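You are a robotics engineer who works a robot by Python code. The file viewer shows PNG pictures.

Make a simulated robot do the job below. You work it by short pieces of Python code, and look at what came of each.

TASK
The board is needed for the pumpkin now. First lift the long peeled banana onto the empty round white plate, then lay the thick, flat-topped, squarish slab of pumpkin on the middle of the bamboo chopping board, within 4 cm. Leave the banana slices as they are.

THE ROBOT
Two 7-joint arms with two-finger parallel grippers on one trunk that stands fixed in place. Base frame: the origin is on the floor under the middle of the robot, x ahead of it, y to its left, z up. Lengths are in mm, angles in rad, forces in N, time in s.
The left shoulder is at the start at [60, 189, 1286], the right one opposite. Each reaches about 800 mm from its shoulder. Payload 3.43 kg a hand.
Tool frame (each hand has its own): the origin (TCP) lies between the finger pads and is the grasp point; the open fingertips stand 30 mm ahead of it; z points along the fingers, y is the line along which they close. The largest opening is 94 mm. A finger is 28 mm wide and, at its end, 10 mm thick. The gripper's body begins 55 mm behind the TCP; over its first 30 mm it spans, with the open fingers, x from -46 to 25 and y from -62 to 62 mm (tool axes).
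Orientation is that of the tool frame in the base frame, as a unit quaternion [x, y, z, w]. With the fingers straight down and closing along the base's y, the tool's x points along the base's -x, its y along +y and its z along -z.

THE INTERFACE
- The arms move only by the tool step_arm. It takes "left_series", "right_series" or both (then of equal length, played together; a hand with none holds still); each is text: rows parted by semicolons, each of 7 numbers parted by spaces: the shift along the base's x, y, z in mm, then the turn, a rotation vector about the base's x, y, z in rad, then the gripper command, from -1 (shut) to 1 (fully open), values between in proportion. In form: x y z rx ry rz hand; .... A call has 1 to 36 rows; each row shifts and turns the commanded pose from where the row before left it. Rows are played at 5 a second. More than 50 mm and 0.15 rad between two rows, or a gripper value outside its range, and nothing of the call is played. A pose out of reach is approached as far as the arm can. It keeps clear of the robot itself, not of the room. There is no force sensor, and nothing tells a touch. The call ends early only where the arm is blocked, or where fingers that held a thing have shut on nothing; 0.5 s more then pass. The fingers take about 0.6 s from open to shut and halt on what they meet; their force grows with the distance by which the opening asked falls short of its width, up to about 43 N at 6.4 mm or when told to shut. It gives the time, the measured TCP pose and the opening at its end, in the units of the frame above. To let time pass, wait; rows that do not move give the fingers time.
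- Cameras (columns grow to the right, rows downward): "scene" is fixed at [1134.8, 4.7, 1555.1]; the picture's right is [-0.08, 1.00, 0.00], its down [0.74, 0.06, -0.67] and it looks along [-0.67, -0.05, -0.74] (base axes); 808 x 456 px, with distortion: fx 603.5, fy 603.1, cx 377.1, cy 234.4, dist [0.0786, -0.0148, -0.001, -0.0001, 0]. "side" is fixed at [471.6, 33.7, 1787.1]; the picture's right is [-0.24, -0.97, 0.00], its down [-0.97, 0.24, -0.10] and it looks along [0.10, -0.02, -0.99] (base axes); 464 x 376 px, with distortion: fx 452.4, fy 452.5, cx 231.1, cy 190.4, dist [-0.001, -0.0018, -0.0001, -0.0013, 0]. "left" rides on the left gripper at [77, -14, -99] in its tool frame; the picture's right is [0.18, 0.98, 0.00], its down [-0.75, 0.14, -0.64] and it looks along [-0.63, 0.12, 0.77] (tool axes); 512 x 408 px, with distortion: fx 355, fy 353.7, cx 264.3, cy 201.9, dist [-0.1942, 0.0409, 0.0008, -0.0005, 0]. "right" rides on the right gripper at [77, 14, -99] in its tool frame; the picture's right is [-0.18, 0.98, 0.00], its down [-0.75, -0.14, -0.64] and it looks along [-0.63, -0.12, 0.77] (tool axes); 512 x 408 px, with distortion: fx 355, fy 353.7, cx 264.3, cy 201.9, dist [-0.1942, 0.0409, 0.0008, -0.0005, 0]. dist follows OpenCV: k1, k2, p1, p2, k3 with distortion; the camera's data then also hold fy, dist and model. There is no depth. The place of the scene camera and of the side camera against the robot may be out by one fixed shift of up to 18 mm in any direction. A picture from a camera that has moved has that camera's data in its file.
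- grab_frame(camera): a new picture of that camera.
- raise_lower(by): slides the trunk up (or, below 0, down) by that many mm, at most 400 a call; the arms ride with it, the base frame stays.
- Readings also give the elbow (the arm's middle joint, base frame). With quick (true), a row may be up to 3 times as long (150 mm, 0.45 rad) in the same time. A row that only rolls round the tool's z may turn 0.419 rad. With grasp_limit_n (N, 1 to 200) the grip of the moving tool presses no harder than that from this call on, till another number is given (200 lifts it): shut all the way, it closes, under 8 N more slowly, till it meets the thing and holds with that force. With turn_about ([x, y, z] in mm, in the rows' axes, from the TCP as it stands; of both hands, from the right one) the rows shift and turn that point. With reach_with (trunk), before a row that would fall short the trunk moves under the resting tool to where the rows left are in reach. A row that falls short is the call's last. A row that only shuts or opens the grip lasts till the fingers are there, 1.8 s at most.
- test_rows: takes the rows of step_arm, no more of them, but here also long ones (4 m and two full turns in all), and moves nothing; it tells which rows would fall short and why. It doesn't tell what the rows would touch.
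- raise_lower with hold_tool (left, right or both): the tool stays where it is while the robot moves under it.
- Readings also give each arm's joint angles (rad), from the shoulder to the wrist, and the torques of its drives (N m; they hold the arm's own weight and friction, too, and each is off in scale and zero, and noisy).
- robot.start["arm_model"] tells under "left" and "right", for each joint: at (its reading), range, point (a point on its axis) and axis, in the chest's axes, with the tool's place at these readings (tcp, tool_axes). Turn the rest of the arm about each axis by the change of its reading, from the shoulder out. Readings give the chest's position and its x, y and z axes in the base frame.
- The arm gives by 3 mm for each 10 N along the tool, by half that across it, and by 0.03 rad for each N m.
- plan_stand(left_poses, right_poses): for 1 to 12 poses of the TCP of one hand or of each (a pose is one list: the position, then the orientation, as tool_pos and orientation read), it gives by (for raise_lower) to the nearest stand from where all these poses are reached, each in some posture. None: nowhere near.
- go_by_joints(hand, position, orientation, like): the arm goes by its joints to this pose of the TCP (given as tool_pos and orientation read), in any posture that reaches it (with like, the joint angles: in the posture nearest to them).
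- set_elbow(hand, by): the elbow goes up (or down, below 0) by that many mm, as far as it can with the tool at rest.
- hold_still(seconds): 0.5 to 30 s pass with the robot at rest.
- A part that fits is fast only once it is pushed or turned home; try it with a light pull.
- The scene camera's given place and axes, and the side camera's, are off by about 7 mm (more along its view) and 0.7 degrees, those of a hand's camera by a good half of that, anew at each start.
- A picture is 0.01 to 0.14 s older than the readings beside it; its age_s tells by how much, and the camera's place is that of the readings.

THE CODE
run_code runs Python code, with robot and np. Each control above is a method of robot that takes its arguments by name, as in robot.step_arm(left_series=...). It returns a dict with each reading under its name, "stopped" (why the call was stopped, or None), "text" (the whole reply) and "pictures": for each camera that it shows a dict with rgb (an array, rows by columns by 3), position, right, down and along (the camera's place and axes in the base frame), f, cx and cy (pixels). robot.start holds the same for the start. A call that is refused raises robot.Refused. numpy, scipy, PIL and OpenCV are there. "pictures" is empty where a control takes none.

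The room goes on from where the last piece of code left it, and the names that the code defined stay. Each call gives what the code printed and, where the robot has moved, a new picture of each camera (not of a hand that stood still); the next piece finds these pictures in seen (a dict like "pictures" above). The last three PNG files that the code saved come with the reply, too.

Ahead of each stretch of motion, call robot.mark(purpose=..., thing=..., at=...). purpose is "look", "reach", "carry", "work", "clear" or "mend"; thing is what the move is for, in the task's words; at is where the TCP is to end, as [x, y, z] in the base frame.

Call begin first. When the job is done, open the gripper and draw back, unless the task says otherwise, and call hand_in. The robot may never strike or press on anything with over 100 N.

Request:
begin()

```text
The code runs in /workdir/runs/start0.
time_s: 0.0
left_tool_pos: [549.7, 209.5, 1045.1]
left_orientation: [0.0, 1.0, 0.0, -0.001]
left_grip_width: 93.8
left_joint angles: [0.042, 0.949, 0.068, 1.4, 0.0, 0.724, -0.042]
left_joint torques: [-2.0, -15.65, -9.24, -4.82, 0.22, 0.0, 0.05]
left_elbow: [339.9, 201.9, 1431.7]
right_tool_pos: [475.4, -203.2, 1112.6]
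right_orientation: [0.0, 1.0, 0.001, -0.001]
right_grip_width: 94.0
right_joint angles: [0.035, 0.536, 0.251, 1.684, 0.0, 0.668, -0.033]
right_joint torques: [1.68, -11.98, -9.99, -4.26, 0.16, -0.17, -0.1]
right_elbow: [279.0, -195.5, 1509.7]
trunk travel left (down, up): [-858.0, 132.0]
chest position: [3.4, -0.7, 1284.8]
chest axes: [[1.0, -0.0002, -0.0023], [0.0002, 1.0, 0.0], [0.0023, 0.0, 1.0]]
at 0 s; pictures: scene, right, left, side
```

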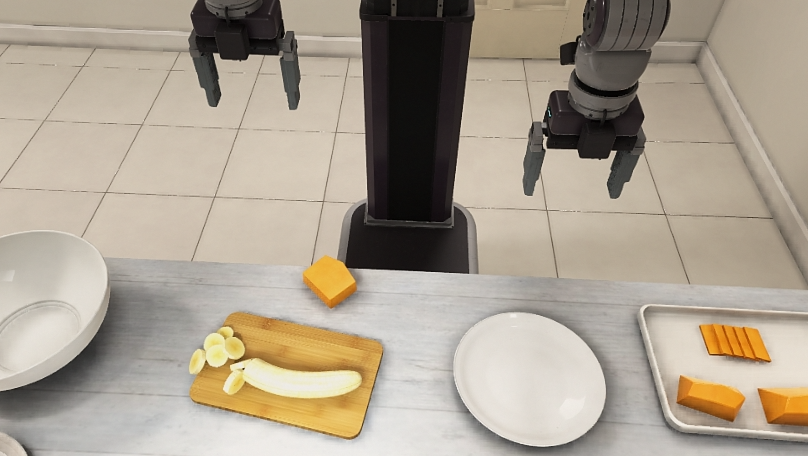

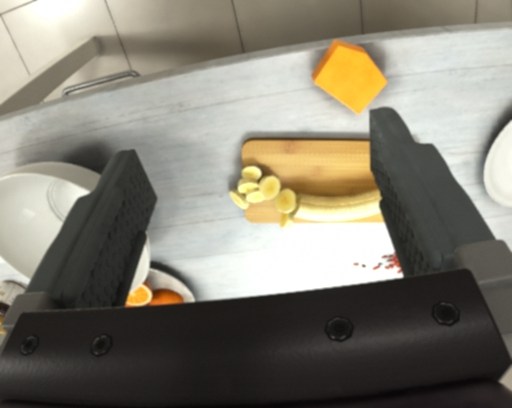

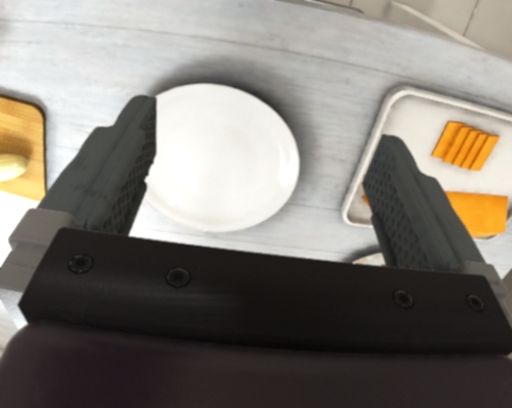

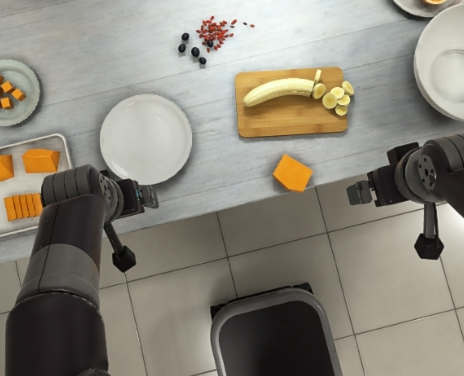

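```python
import cv2, numpy as np
from PIL import Image
S=robot.start
print(S.keys())
P=S['pictures']
for k,v in P.items():
    print(k,{a:(b if a!='rgb' else b.shape) for a,b in v.items()})
print(S['arm_model'])
def crop(p,box,sc,name):
    im=Image.fromarray(p['rgb']).crop(box)
    im=im.resize((im.width*sc,im.height*sc),Image.BICUBIC)
    im.save(name)
crop(P['scene'],(170,240,410,450),5,'a.png')
crop(P['side'],(220,50,370,200),7,'b.png')
crop(P['right'],(210,20,420,240),5,'c.png')
```

```text
dict_keys(['stopped', 'text', 'time_s', 'left_tool_pos', 'left_orientation', 'left_grip_width', 'left_joint angles', 'left_joint torques', 'left_elbow', 'right_tool_pos', 'right_orientation', 'right_grip_width', 'right_joint angles', 'right_joint torques', 'right_elbow', 'trunk travel left (down, up)', 'chest position', 'chest axes', 'pictures', 'arm_model'])
scene {'position': array([1134.8,    4.7, 1555.1]), 'right': array([-0.0772,  0.997 ,  0.    ]), 'down': array([ 0.7361,  0.057 , -0.6744]), 'along': array([-0.6724, -0.0521, -0.7383]), 'f': 603.5, 'cx': 377.1, 'cy': 234.4, 'fy': 603.1, 'dist': array([ 0.0786, -0.0148, -0.001 , -0.0001,  0.    ]), 'model': 'radial', 'age_s': 0.094, 'rgb': (456, 808, 3)}
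right {'position': array([ 398.8, -188.8, 1212.2]), 'right': array([1.846e-01, 9.828e-01, 7.000e-04]), 'down': array([ 0.7538, -0.1421,  0.6415]), 'along': array([ 0.6305, -0.118 , -0.7672]), 'f': 355.0, 'cx': 264.3, 'cy': 201.9, 'fy': 353.7, 'dist': array([-0.1942,  0.0409,  0.0008, -0.0005,  0.    ]), 'model': 'radial', 'age_s': 0.089, 'rgb': (408, 512, 3)}
left {'position': array([ 473.7,  195. , 1145.1]), 'right': array([-0.1829,  0.9831,  0.0016]), 'down': array([0.7546, 0.1393, 0.6411]), 'along': array([ 0.6301,  0.1185, -0.7675]), 'f': 355.0, 'cx': 264.3, 'cy': 201.9, 'fy': 353.7, 'dist': array([-0.1942,  0.0409,  0.0008, -0.0005,  0.    ]), 'model': 'radial', 'age_s': 0.11, 'rgb': (408, 512, 3)}
side {'position': array([ 471.6,   33.7, 1787.1]), 'right': array([-0.2379, -0.9713,  0.    ]), 'down': array([-0.966 ,  0.2366, -0.1047]), 'along': array([ 0.1017, -0.0249, -0.9945]), 'f': 452.4, 'cx': 231.1, 'cy': 190.4, 'fy': 452.5, 'dist': array([-0.001 , -0.0018, -0.0001, -0.0013,  0.    ]), 'model': 'radial', 'age_s': 0.091, 'rgb': (376, 464, 3)}
{'left': {'at': [0.04189, 0.94928, 0.06789, 1.3994, 0.0, 0.72361, -0.04206], 'range': [[-2.25147, 2.25147], [-0.31416, 2.70526], [-0.45379, 1.65806], [0.03491, 2.56563], [-2.86234, 2.86234], [-2.00713, 0.95993], [-3.00197, 3.00197]], 'point': [[57.2, 188.8, -99.5], [57.0, 188.8, 0.5], [185.7, 194.2, 93.3], [338.7, 200.6, 147.6], [422.1, 204.1, 106.0], [544.3, 209.2, -31.3], [544.6, 209.2, -101.3]], 'axis': [[-0.0023, 0.0, 1.0], [-0.0418, 0.9991, -0.0001], [-0.0418, 0.9991, -0.0001], [-0.0418, 0.9991, -0.0001], [-0.6643, -0.0278, 0.747], [-0.0418, 0.9991, -0.0001], [-0.0036, -0.0001, 1.0]], 'slides': [False, False, False, False, False, False, False], 'tcp': [545.0, 209.2, -236.3], 'tool_axes': [[-1.0, 0.0002, -0.0036], [0.0002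, 1.0, 0.0001], [0.0036, 0.0001, -1.0]]}, 'right': {'at': [0.03421, 0.53617, 0.25115, 1.68512, -0.00017, 0.66811, -0.03403], 'range': [[-2.25147, 2.25147], [-0.31416, 2.70526], [-0.45379, 1.65806], [0.03491, 2.56563], [-2.86234, 2.86234], [-2.00713, 0.95993], [-3.00197, 3.00197]], 'point': [[57.2, -188.9, -99.5], [57.0, -188.9, 0.5], [137.7, -191.6, 137.2], [274.4, -196.3, 225.0], [355.3, -199.1, 178.9], [469.7, -203.0, 34.9], [470.0, -203.0, -35.1]], 'axis': [[0.0023, 0.0, -1.0], [0.0343, 0.9994, 0.0001], [0.0343, 0.9994, 0.0001], [0.0343, 0.9994, 0.0001], [0.6219, -0.0212, -0.7828], [0.0342, 0.9994, 0.0], [0.0035, -0.0001, -1.0]], 'slides': [False, False, False, False, False, False, False], 'tcp': [470.4, -203.0, -170.1], 'tool_axes': [[-1.0, 0.0002, -0.0035], [0.0002, 1.0, -0.0001], [0.0035, -0.0001, -1.0]]}}
at 0 s; pictures: a.png, b.png, c.png
```

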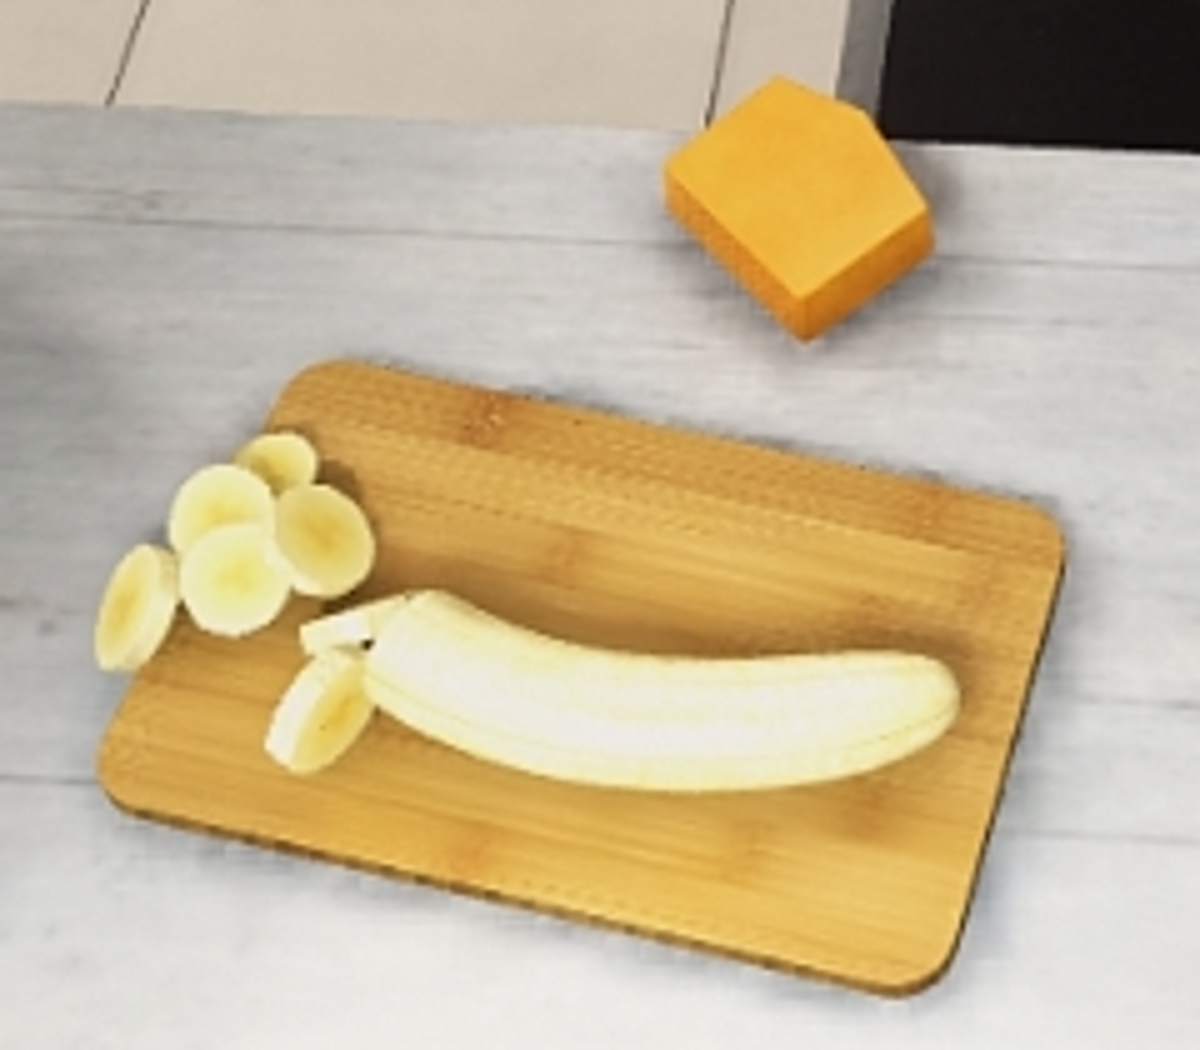

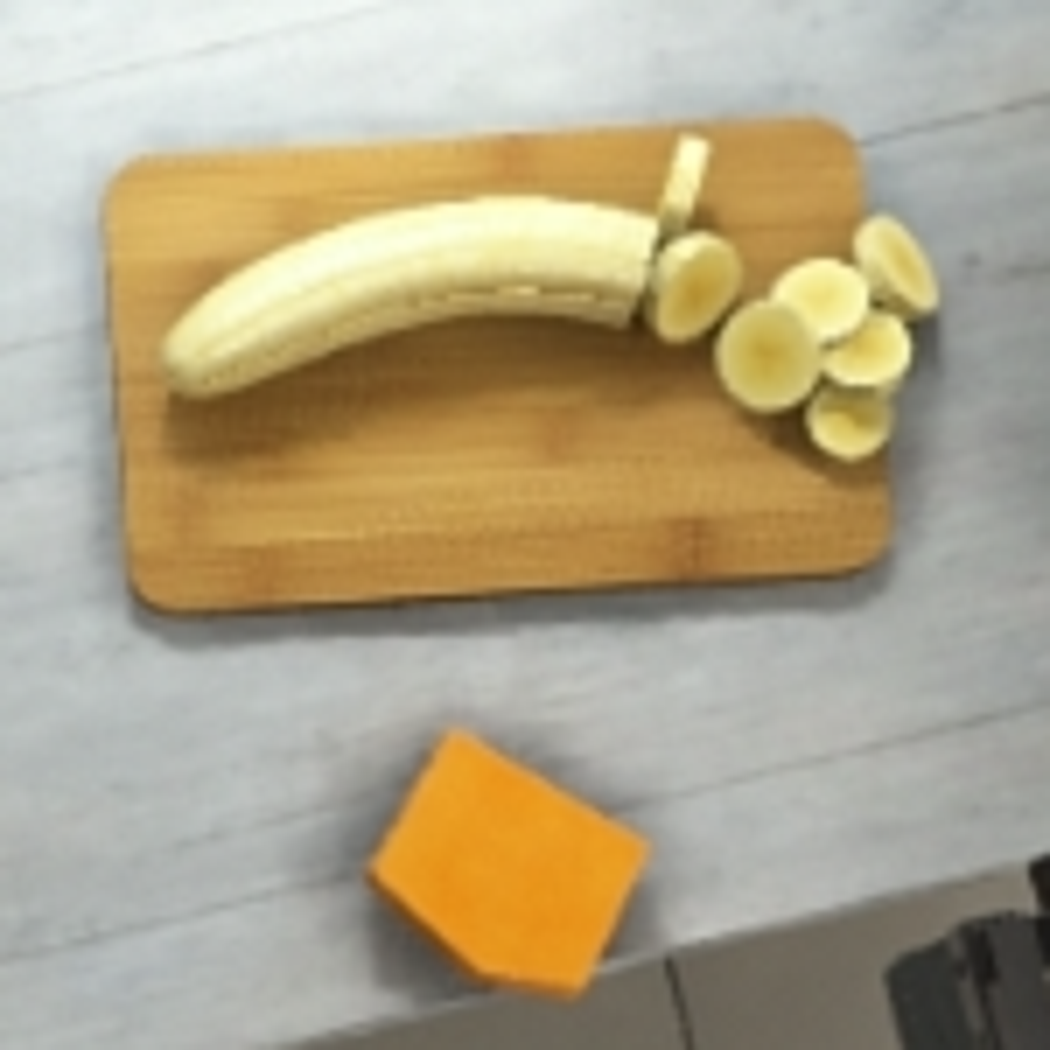

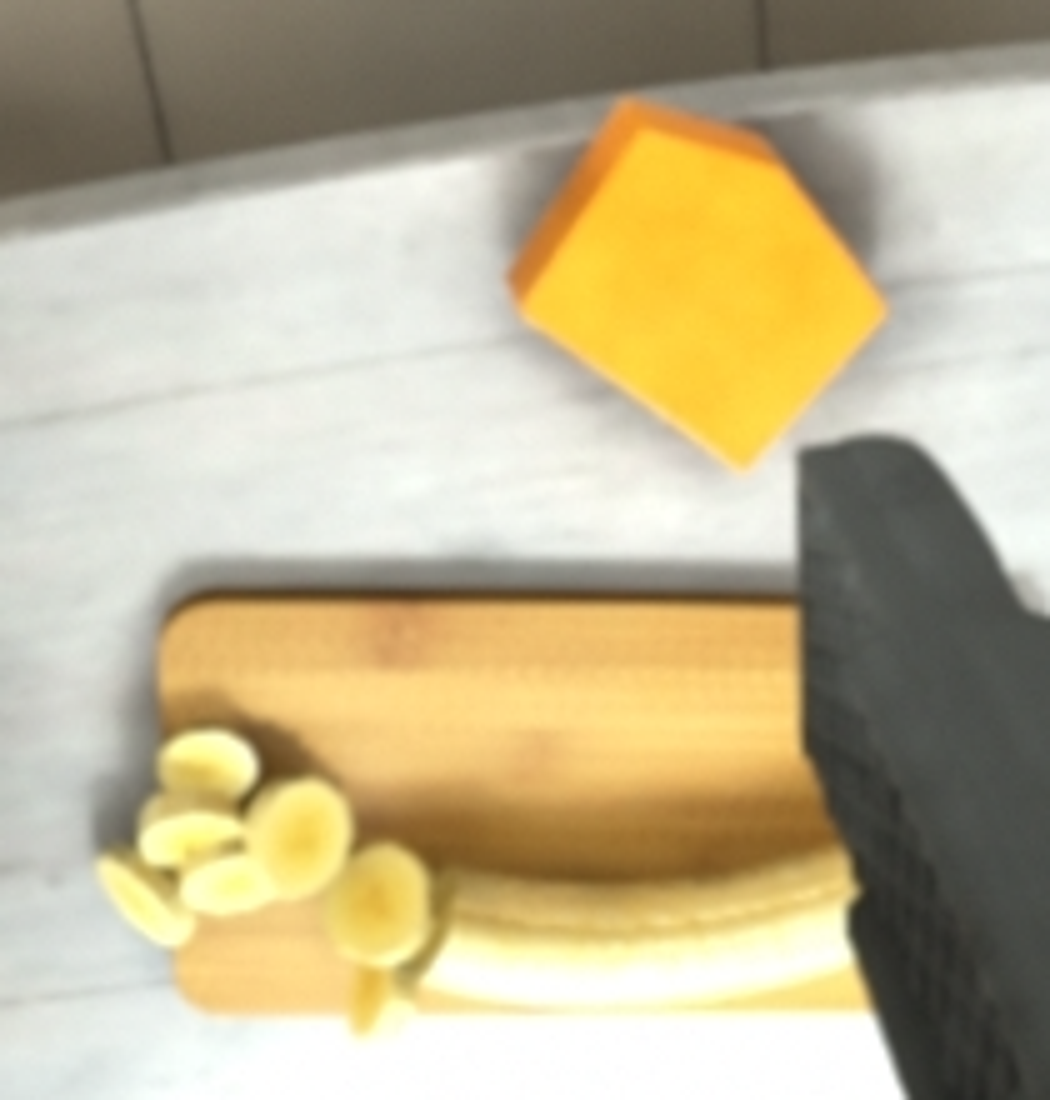

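```python
def K(p): return np.array([[p['f'],0,p['cx']],[0,p['fy'],p['cy']],[0,0,1.]])
def Rm(p): return np.array([p['right'],p['down'],p['along']])
def ray(p,uv):
    n=cv2.undistortPointsIter(np.array([[uv]],float),K(p),np.array(p['dist'],float),None,None,(3,100,1e-9))[0,0]
    d=Rm(p).T@np.array([n[0],n[1],1]); return np.array(p['position'],float),d/np.linalg.norm(d)
def proj(p,X):
    X=np.atleast_2d(np.array(X,float)); c=(X-p['position'])@Rm(p).T
    return cv2.projectPoints(c,np.zeros(3),np.zeros(3),K(p),np.array(p['dist'],float))[0][:,0]
def tri(obs):
    A=np.zeros((3,3));b=np.zeros(3)
    rs=[ray(p,uv) for p,uv in obs]
    for o,d in rs:
        M=np.eye(3)-np.outer(d,d);A+=M;b+=M@o
    X=np.linalg.solve(A,b)
    return X.round(1),[round(float(np.linalg.norm(np.cross(X-o,d))),1) for o,d in rs]
def onz(p,uv,z):
    o,d=ray(p,uv);return (o+d*(z-o[2])/d[2]).round(1)
sc=lambda u,v:(170+u/5-.5,240+v/5-.5)
sd=lambda u,v:(220+u/7-.5,50+v/7-.5)
rt=lambda u,v:(210+u/5-.5,20+v/5-.5)
pts={'pA(front)':(sc(800,298),sd(456,730),rt(743,474)),
'pB(left)':(sc(927,208),sd(370,868),rt(888,311)),
'pC':(sc(868,115),sd(480,973),rt(777,166)),
'pD':(sc(779,75),sd(581,989),rt(642,126)),
'pE':(sc(664,167),sd(651,850),rt(520,311)),
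'slice':(sc(322,540),sd(767,355),rt(298,838)),
'slice2':(sc(238,580),sd(820,298),rt(230,884)),
'knot1':(sc(487,420),sd(690,545),rt(400,635)),
'knot2':(sc(560,555),sd(562,432),rt(540,755)),
}
for k,(a,b,c) in pts.items():
    print(k,'sc+sd',tri([(P['scene'],a),(P['side'],b)]),'sc+rt',tri([(P['scene'],a),(P['right'],c)]),'all',tri([(P['scene'],a),(P['side'],b),(P['right'],c)]))
crop(P['scene'],(430,290,630,456),5,'a.png')
crop(P['side'],(80,80,210,220),7,'b.png')
crop(P['left'],(0,60,320,250),4,'c.png')
```

```text
pA(front) sc+sd (array([ 617. , -111.9,  841.7]), [6.9, 6.9]) sc+rt (array([ 603.6, -109.5,  821.5]), [1.6, 1.6]) all (array([ 609.8, -113.1,  827. ]), [6.5, 12.2, 7.8])
pB(left) sc+sd (array([582.3, -77.1, 842.9]), [5.8, 5.8]) sc+rt (array([566.6, -74.2, 821.4]), [0.7, 0.7]) all (array([573.7, -77.7, 827.5]), [5.4, 12.4, 9.0])
pC sc+sd (array([ 543.9, -100.7,  838.6]), [7.0, 7.0]) sc+rt (array([529.1, -97.7, 818.7]), [1.5, 1.5]) all (array([ 535.6, -101.7,  825.3]), [6.5, 12.2, 8.1])
pD sc+sd (array([ 531.8, -129.2,  840.8]), [6.4, 6.4]) sc+rt (array([ 515.4, -127.6,  819.8]), [1.2, 1.2]) all (array([ 522.7, -130.9,  826.6]), [5.9, 12.3, 8.7])
pE sc+sd (array([ 567.8, -160.5,  837.2]), [7.1, 7.1]) sc+rt (array([ 554.6, -158.8,  818.6]), [1.5, 1.5]) all (array([ 560.5, -162.2,  824.3]), [6.4, 11.8, 7.4])
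slice sc+sd (array([ 706.6, -232.3,  841.3]), [8.2, 8.2]) sc+rt (array([ 694.9, -234.2,  819.9]), [3.5, 3.5]) all (array([ 701.2, -237.1,  824.5]), [8.7, 12.7, 7.0])
slice2 sc+sd (array([ 720. , -252.4,  840.9]), [8.7, 8.7]) sc+rt (array([ 708.2, -255.4,  818.7]), [4.3, 4.3]) all (array([ 714.7, -258.2,  823.4]), [9.6, 13.0, 7.1])
knot1 sc+sd (array([ 657.3, -197.9,  829.5]), [7.4, 7.4]) sc+rt (array([ 643.4, -198.6,  806.5]), [2.1, 2.1]) all (array([ 650.3, -201.5,  811.9]), [7.4, 13.2, 8.2])
knot2 sc+sd (array([ 700.9, -168.3,  831.3]), [7.3, 7.3]) sc+rt (array([ 688.1, -166.9,  808.3]), [0.9, 0.9]) all (array([ 694.7, -170.4,  813.7]), [6.5, 13.6, 8.7])
at 0 s; pictures: a.png, b.png, c.png
```

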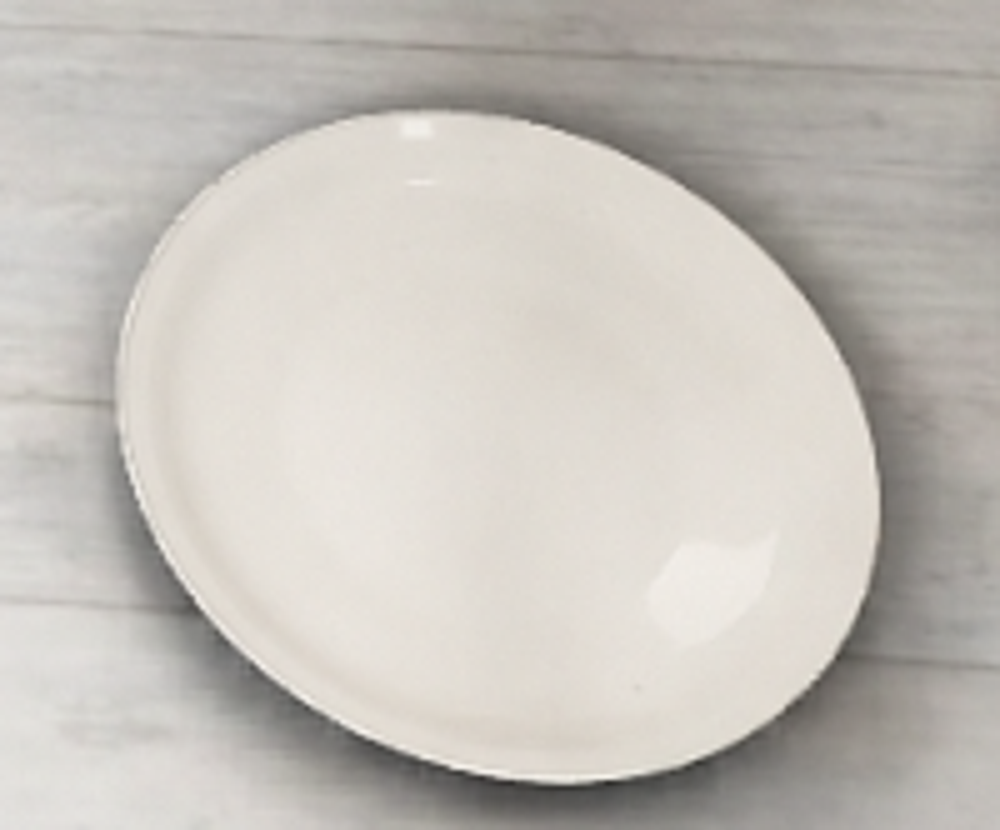

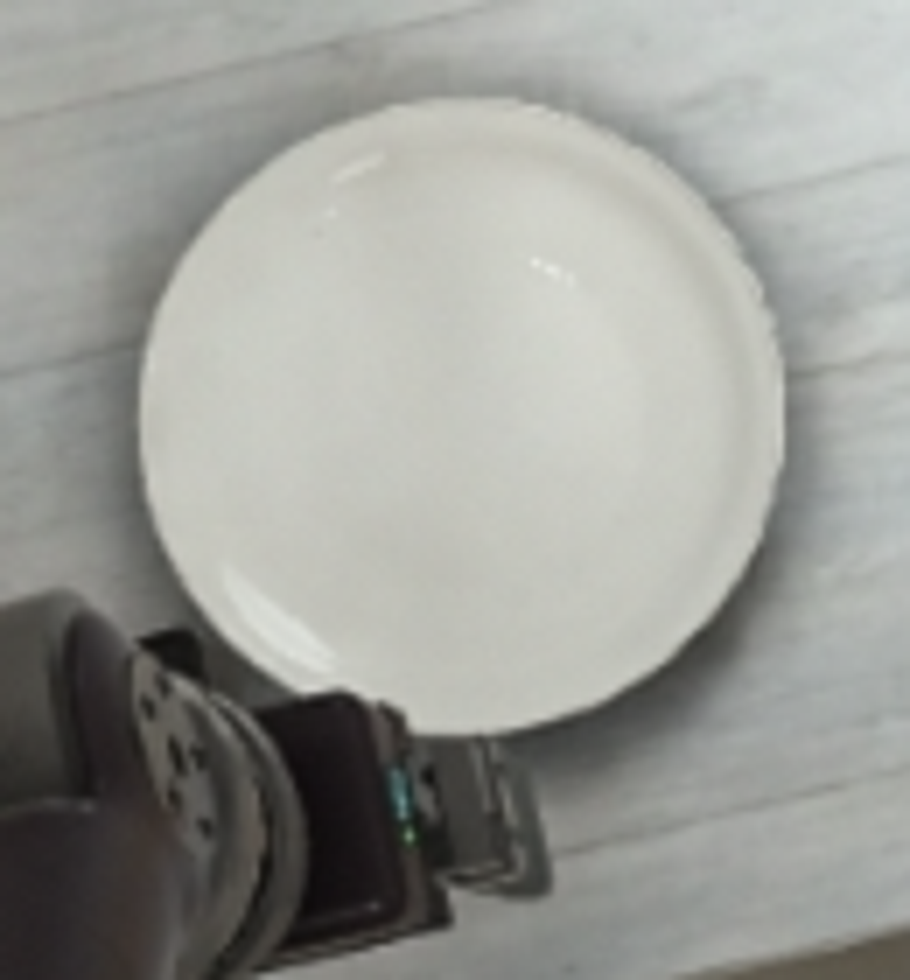

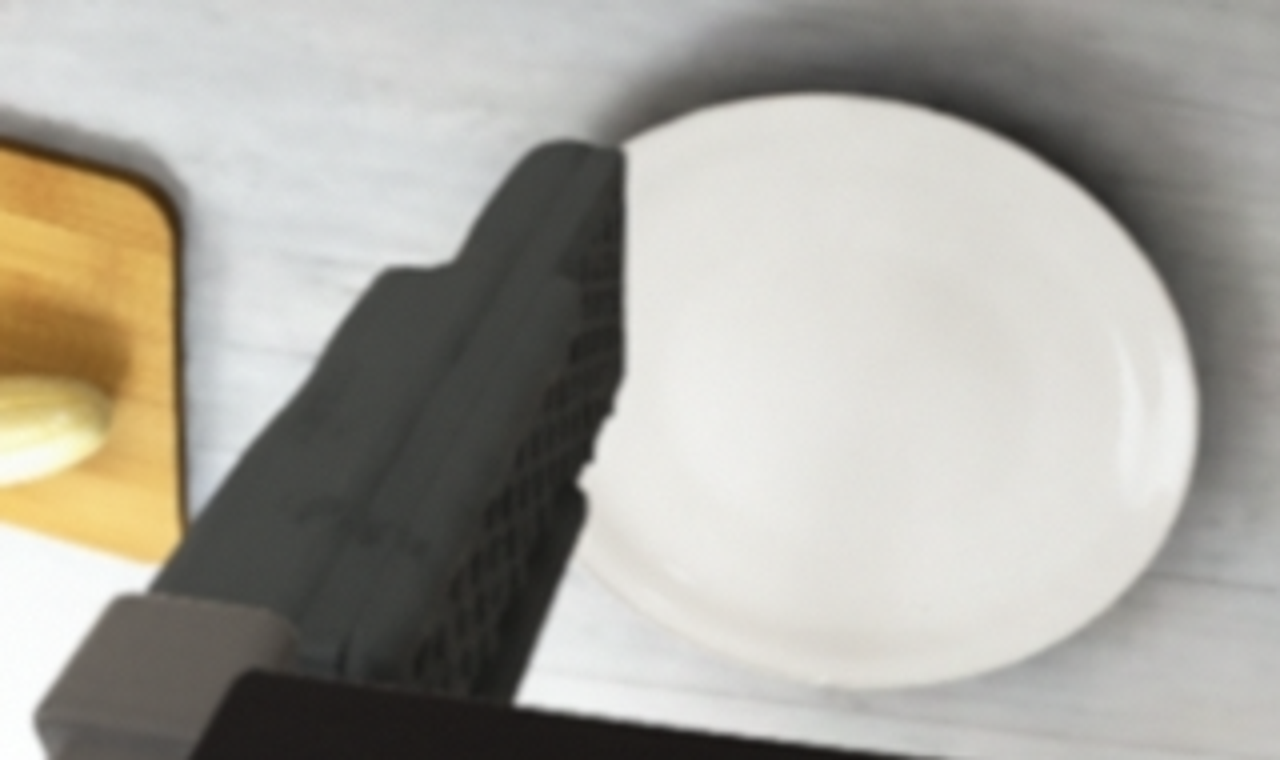

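```python
from PIL import ImageDraw
from scipy.spatial.transform import Rotation as Rot
def cropm(p,box,s,name,pts=()):
    im=Image.fromarray(p['rgb']).crop(box)
    im=im.resize((im.width*s,im.height*s),Image.BICUBIC)
    d=ImageDraw.Draw(im)
    if len(pts):
        for u,v in proj(p,pts):
            x=(u+.5-box[0])*s;y=(v+.5-box[1])*s
            d.ellipse((x-3,y-3,x+3,y+3),fill=(255,0,0))
    im.save(name)
def tips(r,h):
    T=np.array(r[h+'_tool_pos']);R=Rot.from_quat(r[h+'_orientation']).as_matrix();w=r[h+'_grip_width']/2
    return [T+R@np.array([0,s*y,30]) for s in(-1,1) for y in (w,w+10)]
cropm(P['scene'],(170,0,330,130),7,'a.png',tips(S,'right'))
cropm(P['scene'],(500,80,670,220),7,'b.png',tips(S,'left'))
cropm(P['side'],(0,130,464,290),3,'c.png',tips(S,'left')+tips(S,'right'))
```

```text
at 0 s; pictures: a.png, b.png, c.png
```

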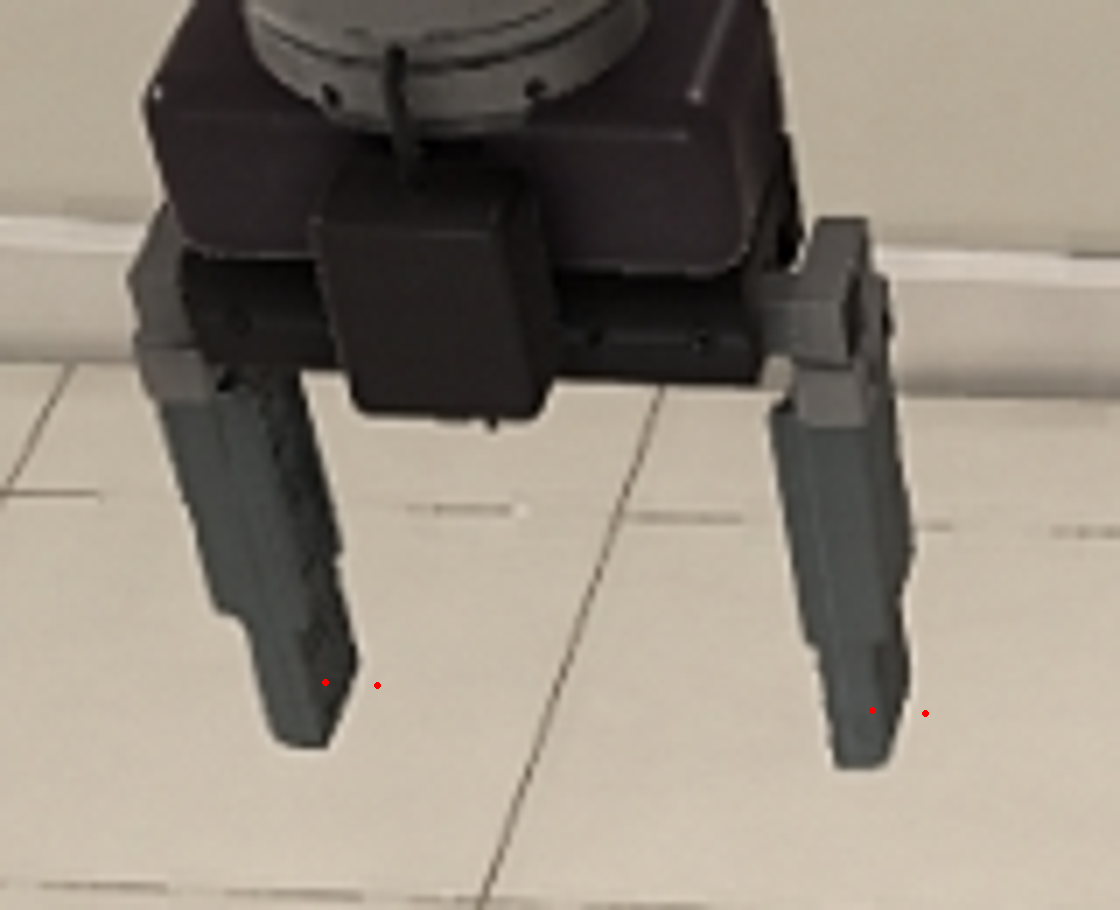

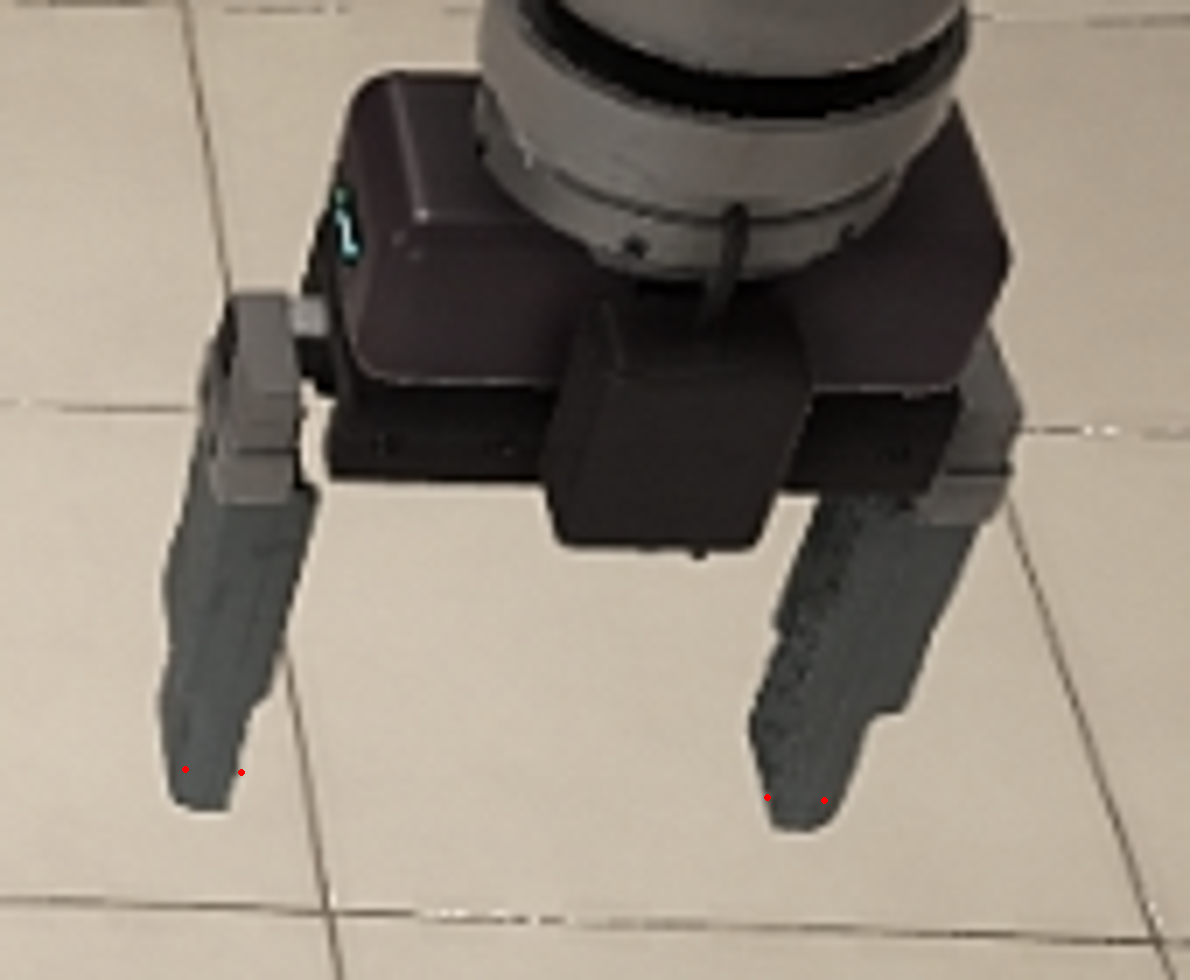

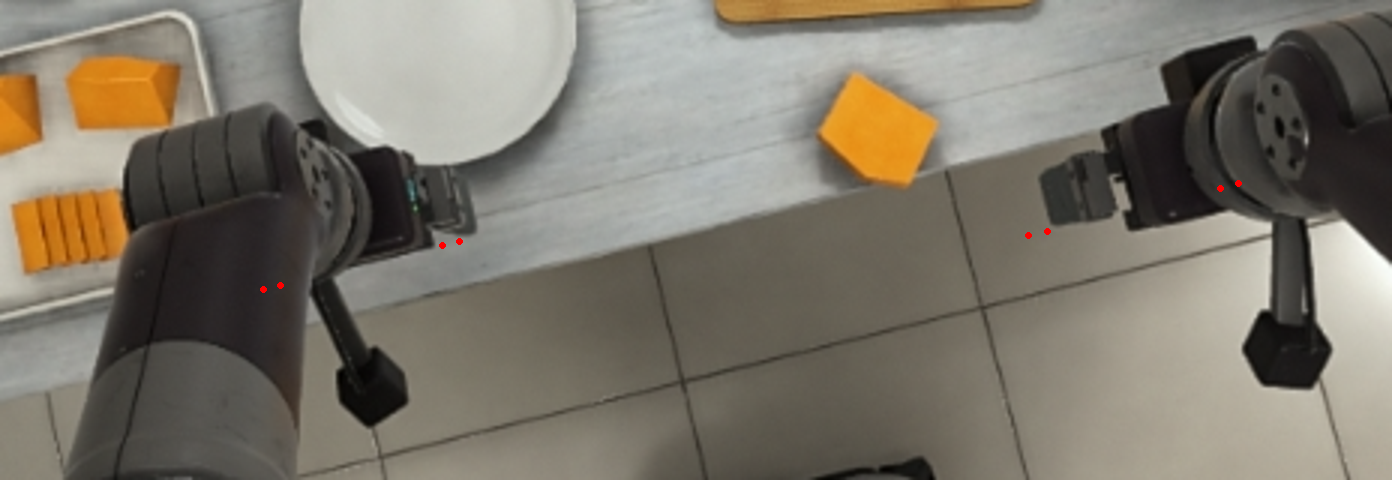

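```python
cropm(P['scene'],(630,290,808,456),6,'a.png')
cropm(P['side'],(0,120,170,250),7,'b.png')
cropm(P['left'],(330,70,512,260),6,'c.png')
```

```text
at 0 s; pictures: a.png, b.png, c.png
```

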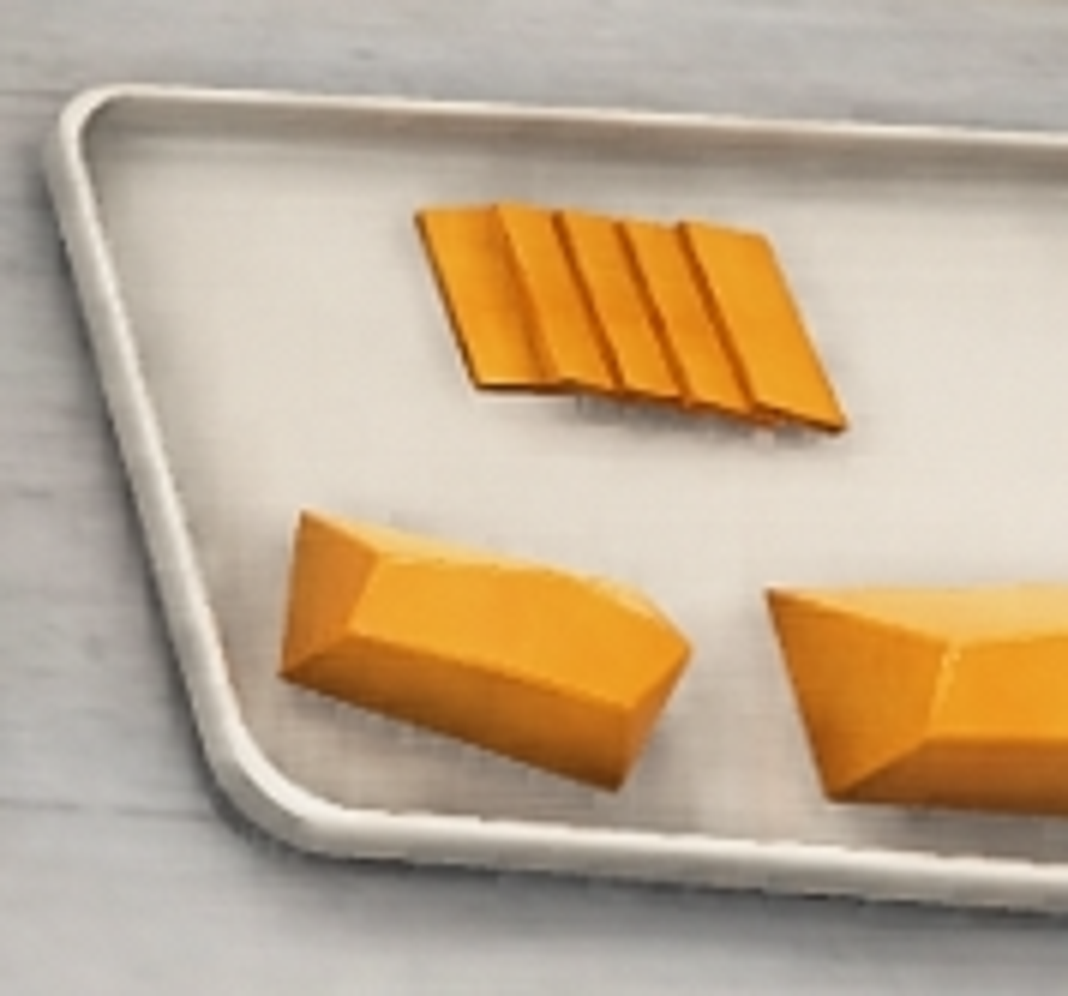

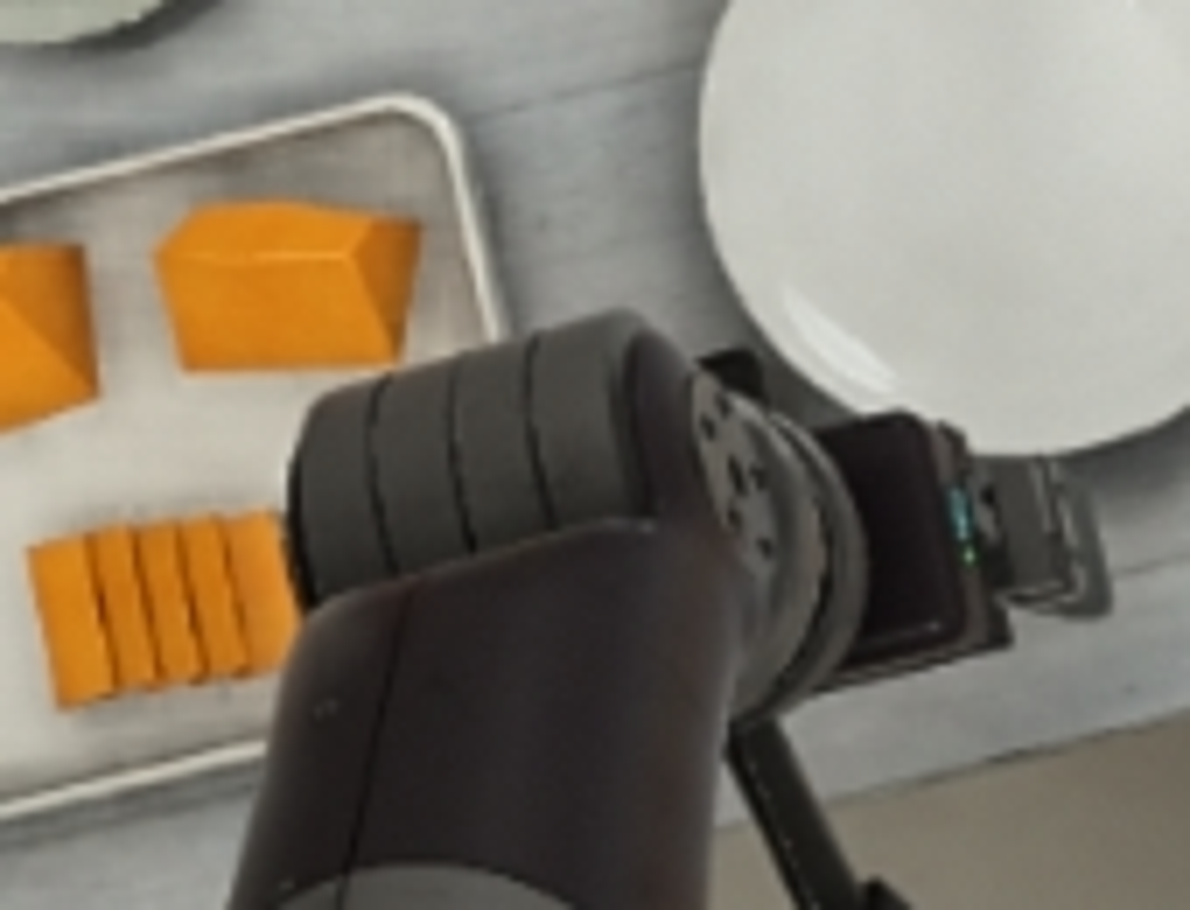

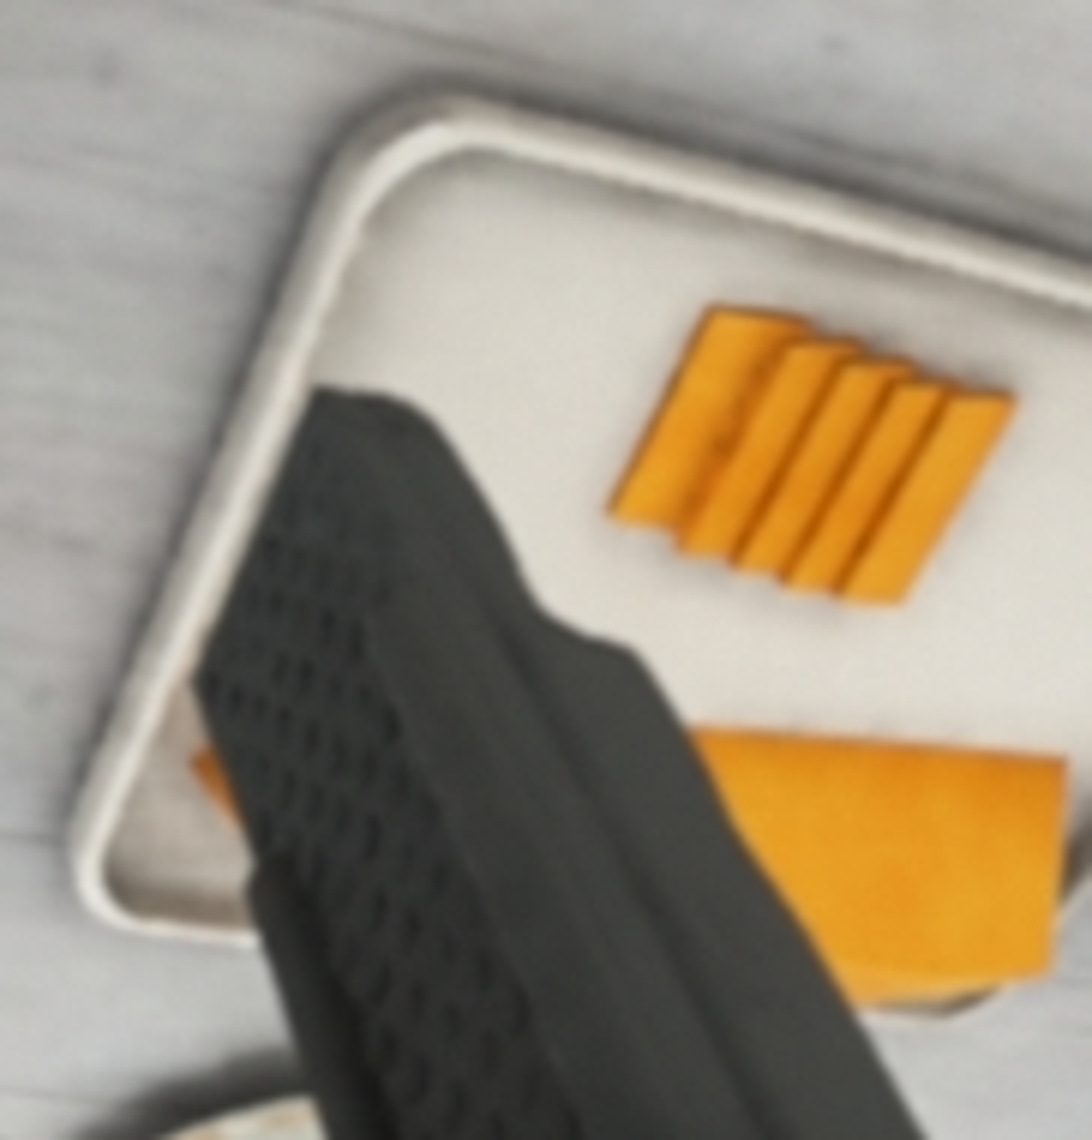

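```python
from scipy.optimize import least_squares
def cv_(box,s): return lambda u,v:(box[0]+u/s-.5,box[1]+v/s-.5)
sc2=cv_((630,290),6); sd2=cv_((0,120),7); lf2=cv_((330,70),6)
scR=cv_((170,0),7); scL=cv_((500,80),7); sd3=cv_((0,130),3)
for k in P: P[k]['name']=k
F={k:[(P['scene'],a),(P['side'],b),(P['right'],c)] for k,(a,b,c) in pts.items()}
F['t1']=[(P['scene'],sc2(417,213)),(P['left'],lf2(708,310))]
F['t2']=[(P['scene'],sc2(477,385)),(P['left'],lf2(608,517))]
F['t3']=[(P['scene'],sc2(847,428)),(P['left'],lf2(902,603)),(P['side'],sd2(28,550))]
F['t4']=[(P['scene'],sc2(765,235)),(P['left'],lf2(1017,400)),(P['side'],sd2(59,708))]
F['t5']=[(P['scene'],sc2(303,510)),(P['side'],sd2(398,364))]
F['t6']=[(P['scene'],sc2(279,674)),(P['side'],sd2(421,222)),(P['left'],lf2(192,760))]
F['t7']=[(P['scene'],sc2(767,590)),(P['side'],sd2(99,397))]
F['t8']=[(P['scene'],sc2(692,650)),(P['side'],sd2(157,255))]
F['t9']=[(P['scene'],sc2(380,556)),(P['side'],sd2(348,254))]
SIG={k:(2.0 if k.startswith(('knot','slice')) else 0.7) for k in F}
def tp(r,h,v):
    return np.array(r[h+'_tool_pos'])+Rot.from_quat(r[h+'_orientation']).as_matrix()@np.array(v,float)
KN=[(P['scene'],scR(327,747),tp(S,'right',[-12,-47,30])),(P['scene'],scR(358,668),tp(S,'right',[12,-47,30])),(P['scene'],scR(836,768),tp(S,'right',[-12,47,30])),
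(P['scene'],scL(229,811),tp(S,'left',[-12,-47,30])),(P['scene'],scL(773,829),tp(S,'left',[-12,47,30])),(P['scene'],scL(750,735),tp(S,'left',[12,47,30])),
(P['side'],sd3(1046,200),tp(S,'right',[0,57,29])),(P['side'],sd2(1103,545),tp(S,'left',[0,-57,29]))]
names=['scene','side','right','left']
def corr(p,x,name=None):
    name=name or p['name'];i=names.index(name);c=x[6*i:6*i+6]
    q=dict(p);R=Rm(p)
    q['position']=np.array(p['position'])+R.T@c[:3]+(x[24:27] if i<2 else 0)
    R2=Rot.from_rotvec(c[3:]).as_matrix()@R
    q['right'],q['down'],q['along']=R2
    return q
def fit(F,KN):
    ks=list(F)
    x0=np.concatenate([np.zeros(27)]+[tri(F[k])[0] for k in ks])
    def res(x):
        r=[]
        for i in range(4):
            f=1 if i<2 else .55
            r+=list(x[6*i:6*i+3]/(np.array([4,4,6])*f))+list(x[6*i+3:6*i+6]/(0.008*f))
        r+=list(x[24:27]/8)
        for j,k in enumerate(ks):
            X=x[27+3*j:30+3*j]
            for p,uv in F[k]: r+=list((proj(corr(p,x),X)[0]-uv)/SIG.get(k,.8))
        for p,uv,X in KN: r+=list((proj(corr(p,x),X)[0]-uv)/1.0)
        return np.array(r)
    s=least_squares(res,x0,x_scale='jac')
    C=np.linalg.inv(s.jac.T@s.jac);sd_=np.sqrt(np.diag(C))
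    print('cost',s.cost,len(s.fun)-len(x0));print(s.x[:24].reshape(4,6).round(3),s.x[24:27].round(1))
    for j,k in enumerate(ks): print(k,s.x[27+3*j:30+3*j].round(1),sd_[27+3*j:30+3*j].round(1))
    print(s.fun[27:].round(1))
    return s.x,{k:s.x[27+3*j:30+3*j] for j,k in enumerate(ks)}
np.set_printoptions(suppress=True,linewidth=150)
X,PT=fit(F,KN)
```

```text
cost 12.128532621646931 58
[[ 0.146 -0.918 -3.102  0.004  0.008 -0.014]
 [-1.365  2.783  4.167  0.01   0.     0.003]
 [ 1.892 -1.632 -0.134 -0.003 -0.003 -0.   ]
 [-0.477  0.271 -2.05  -0.     0.    -0.001]] [-7.7  8.4 -2. ]
pA(front) [ 600.7 -107.6  822.7] [1.5 1.  2.3]
pB(left) [564.2 -72.1 822.3] [1.5 1.  2.4]
pC [526.6 -96.  819.9] [1.5 1.  2.5]
pD [ 513.2 -125.5  821.2] [1.6 1.  2.5]
pE [ 551.6 -156.7  820.5] [1.5 1.1 2.5]
slice [ 691.  -231.7  822.1] [2.4 2.2 4. ]
slice2 [ 704.3 -252.8  821.1] [2.5 2.3 4. ]
knot1 [ 640.4 -196.3  808.7] [2.4 2.1 4.2]
knot2 [ 684.8 -165.   810.1] [2.4 2.1 4.1]
t1 [599.9 426.6 805.9] [1.8 2.2 3. ]
t2 [646.6 427.  806. ] [1.8 2.1 2.9]
t3 [651.6 503.6 806. ] [1.8 2.5 3. ]
t4 [601.2 502.6 806.7] [1.9 2.6 3.1]
t5 [681.3 380.9 804.1] [1.9 2.1 3.4]
t6 [722.4 365.3 804.4] [1.6 1.7 2.7]
t7 [693.1 473.7 803.7] [2.  2.6 3.6]
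t8 [725.  436.4 832.1] [1.9 2.3 3.3]
t9 [710.4 377.9 836.4] [1.8 1.9 3.2]
[-0.2 -0.1 -0.2 -0.4  0.1 -0.2  0.7 -0.   0.3  0.4 -0.4  0.4 -0.6 -0.1 -0.7 -0.2  0.1 -0.2 -0.2  0.2  0.2  0.5  0.2  0.2 -0.3 -0.2 -0.4 -0.7  0.1
 -0.4 -0.4  0.   0.3  0.1  0.5 -0.1 -0.6  0.   0.3  0.2  0.7 -0.2 -0.   0.1  0.2  0.2  0.2  0.1  0.4  0.  -0.   0.2 -0.4  0.2 -0.3  0.2  0.3  0.1
  0.3 -0.1 -0.3 -0.1  0.1 -0.2 -0.2 -0.2 -0.3 -0.3 -0.5  0.4  0.7  0.1  0.1 -0.2  0.3 -0.   0.4 -0.   0.6 -0.   0.3  0.6 -0.5  0.1  0.1 -0.   0.1
  0.  -0.1  0.  -0.3 -0.   0.2 -0.   0.3 -0.   0.6 -0.2  0.6  0.3 -0.7 -0.6  0.6 -0.  -0.3  0.1 -0.4  0.4  0.2 -0.3 -0.5  0.6]
at 0 s; pictures: none, as the robot has not moved
```

```python
C={k:corr(P[k],X) for k in P}
def ortho(p,z,x0,x1,y0,y1,s=4,grid=20):
    # picture: up=+x, left=+y
    xs=np.arange(x1,x0,-1/s);ys=np.arange(y1,y0,-1/s)
    G=np.stack(np.meshgrid(xs,ys,indexing='ij'),-1);G=np.concatenate([G,np.full(G.shape[:2]+(1,),z)],-1)
    uv=proj(p,G.reshape(-1,3)).reshape(G.shape[0],G.shape[1],2).astype(np.float32)
    im=Image.fromarray(cv2.remap(p['rgb'],uv[...,0],uv[...,1],cv2.INTER_CUBIC))
    d=ImageDraw.Draw(im,'RGBA')
    for x in range(int(np.ceil(x0/grid)*grid),int(x1),grid): d.line((0,(x1-x)*s,im.width,(x1-x)*s),fill=(0,0,255,60));d.text((0,(x1-x)*s),str(x),fill=(255,0,0))
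    for y in range(int(np.ceil(y0/grid)*grid),int(y1),grid): d.line(((y1-y)*s,0,(y1-y)*s,im.height),fill=(0,0,255,60));d.text(((y1-y)*s,0),str(y),fill=(255,0,0))
    return im
ortho(C['side'],822,600,800,-300,20,3).save('a.png')
ortho(C['scene'],822,600,800,-300,20,3).save('b.png')
ortho(C['right'],822,600,800,-300,20,3).save('c.png')
print('slab bottom',[onz(C['scene'],sc(804,343),z) for z in (795,800,803)])
print('slab bottom D',[onz(C['right'],rt(620,97),z) for z in (795,800,803)])
# plate rim
s3=cv_((430,290),5);d3=cv_((80,80),7);l3=cv_((0,60),4)
rim={'scene':[s3(*a) for a in [(117,390),(200,195),(420,109),(600,143),(760,245),(880,500),(800,700),(580,785),(400,750),(220,635)]],
'side':[d3(*a) for a in [(139,420),(230,195),(460,97),(690,190),(784,410),(700,635),(520,730),(200,610)]],
'left':[l3(*a) for a in [(630,143),(830,92),(1050,163),(1170,300),(1198,420),(1120,595),(880,688),(700,642)]]}
def rr(v): return np.concatenate([[np.linalg.norm((lambda o,d:o+d*(v[2]-o[2])/d[2])(*ray(C[k],uv))[:2]-v[:2])-v[3] for uv in rim[k]] for k in rim])
s=least_squares(rr,[680,170,820,100]);print(s.x,s.fun.round(1))
# board edges in side
for z in (806,):
    e={'far':[sd(200,154),sd(780,117)],'near':[sd(200,610),sd(820,573)],'L':[sd(104,230),sd(127,550)],'R':[sd(862,190),sd(889,520)]}
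    print({k:[onz(C['side'],u,z) for u in v] for k,v in e.items()})
    e={'far':[sc(200,822),sc(850,978)],'near':[sc(400,368),sc(1000,497)],'L':[sc(1058,570),sc(958,930)],'R':[sc(275,410),sc(105,735)]}
    print({k:[onz(C['scene'],u,z) for u in v] for k,v in e.items()})
    e={'far':[rt(250,1013),rt(850,1012)],'near':[rt(250,602),rt(780,608)],'R':[rt(160,670),rt(172,960)]}
    print({k:[onz(C['right'],u,z) for u in v] for k,v in e.items()})
```

```text
slab bottom [array([ 597.6, -108.6,  795. ]), array([ 601.1, -107.8,  800. ]), array([ 603.2, -107.3,  803. ])]
slab bottom D [array([ 513.2, -126. ,  795. ]), array([ 511.8, -126.7,  800. ]), array([ 511. , -127.2,  803. ])]
[703.1021691  175.50548707 818.58051818  99.80541082] [ 0.7  0.9  1.1  0.1 -0.2 -0.6  0.2  0.3 -0.5  1.1 -0.3  0.9  0.6 -0.6 -0.6  1.1 -0.   0.1 -1.4 -0.4 -0.5 -0.6 -0.   0.6  1.3 -3.1]
{'far': [array([800.7, -77. , 806. ]), array([ 769.4, -259.1,  806. ])], 'near': [array([658.1, -41.9, 806. ]), array([ 624. , -233.6,  806. ])], 'L': [array([783.8, -41.5, 806. ]), array([682. , -24.2, 806. ])], 'R': [array([ 740.2, -278.3,  806. ]), array([ 635.2, -259. ,  806. ])]}
{'far': [array([ 768.2, -247.9,  806. ]), array([800.7, -70.2, 806. ])], 'near': [array([ 621.4, -226.7,  806. ]), array([655.6, -43.4, 806. ])], 'L': [array([678.6, -25. , 806. ]), array([786.2, -43.7, 806. ])], 'R': [array([ 638.3, -260.3,  806. ]), array([ 744.7, -280.3,  806. ])]}
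{'far': [array([ 768.3, -261.8,  806. ]), array([804.3, -73.8, 806. ])], 'near': [array([ 624.5, -233.8,  806. ]), array([650.7, -95.7, 806. ])], 'R': [array([ 640.5, -261.5,  806. ]), array([ 742.3, -280.9,  806. ])]}
at 0 s; pictures: a.png, b.png, c.png
```

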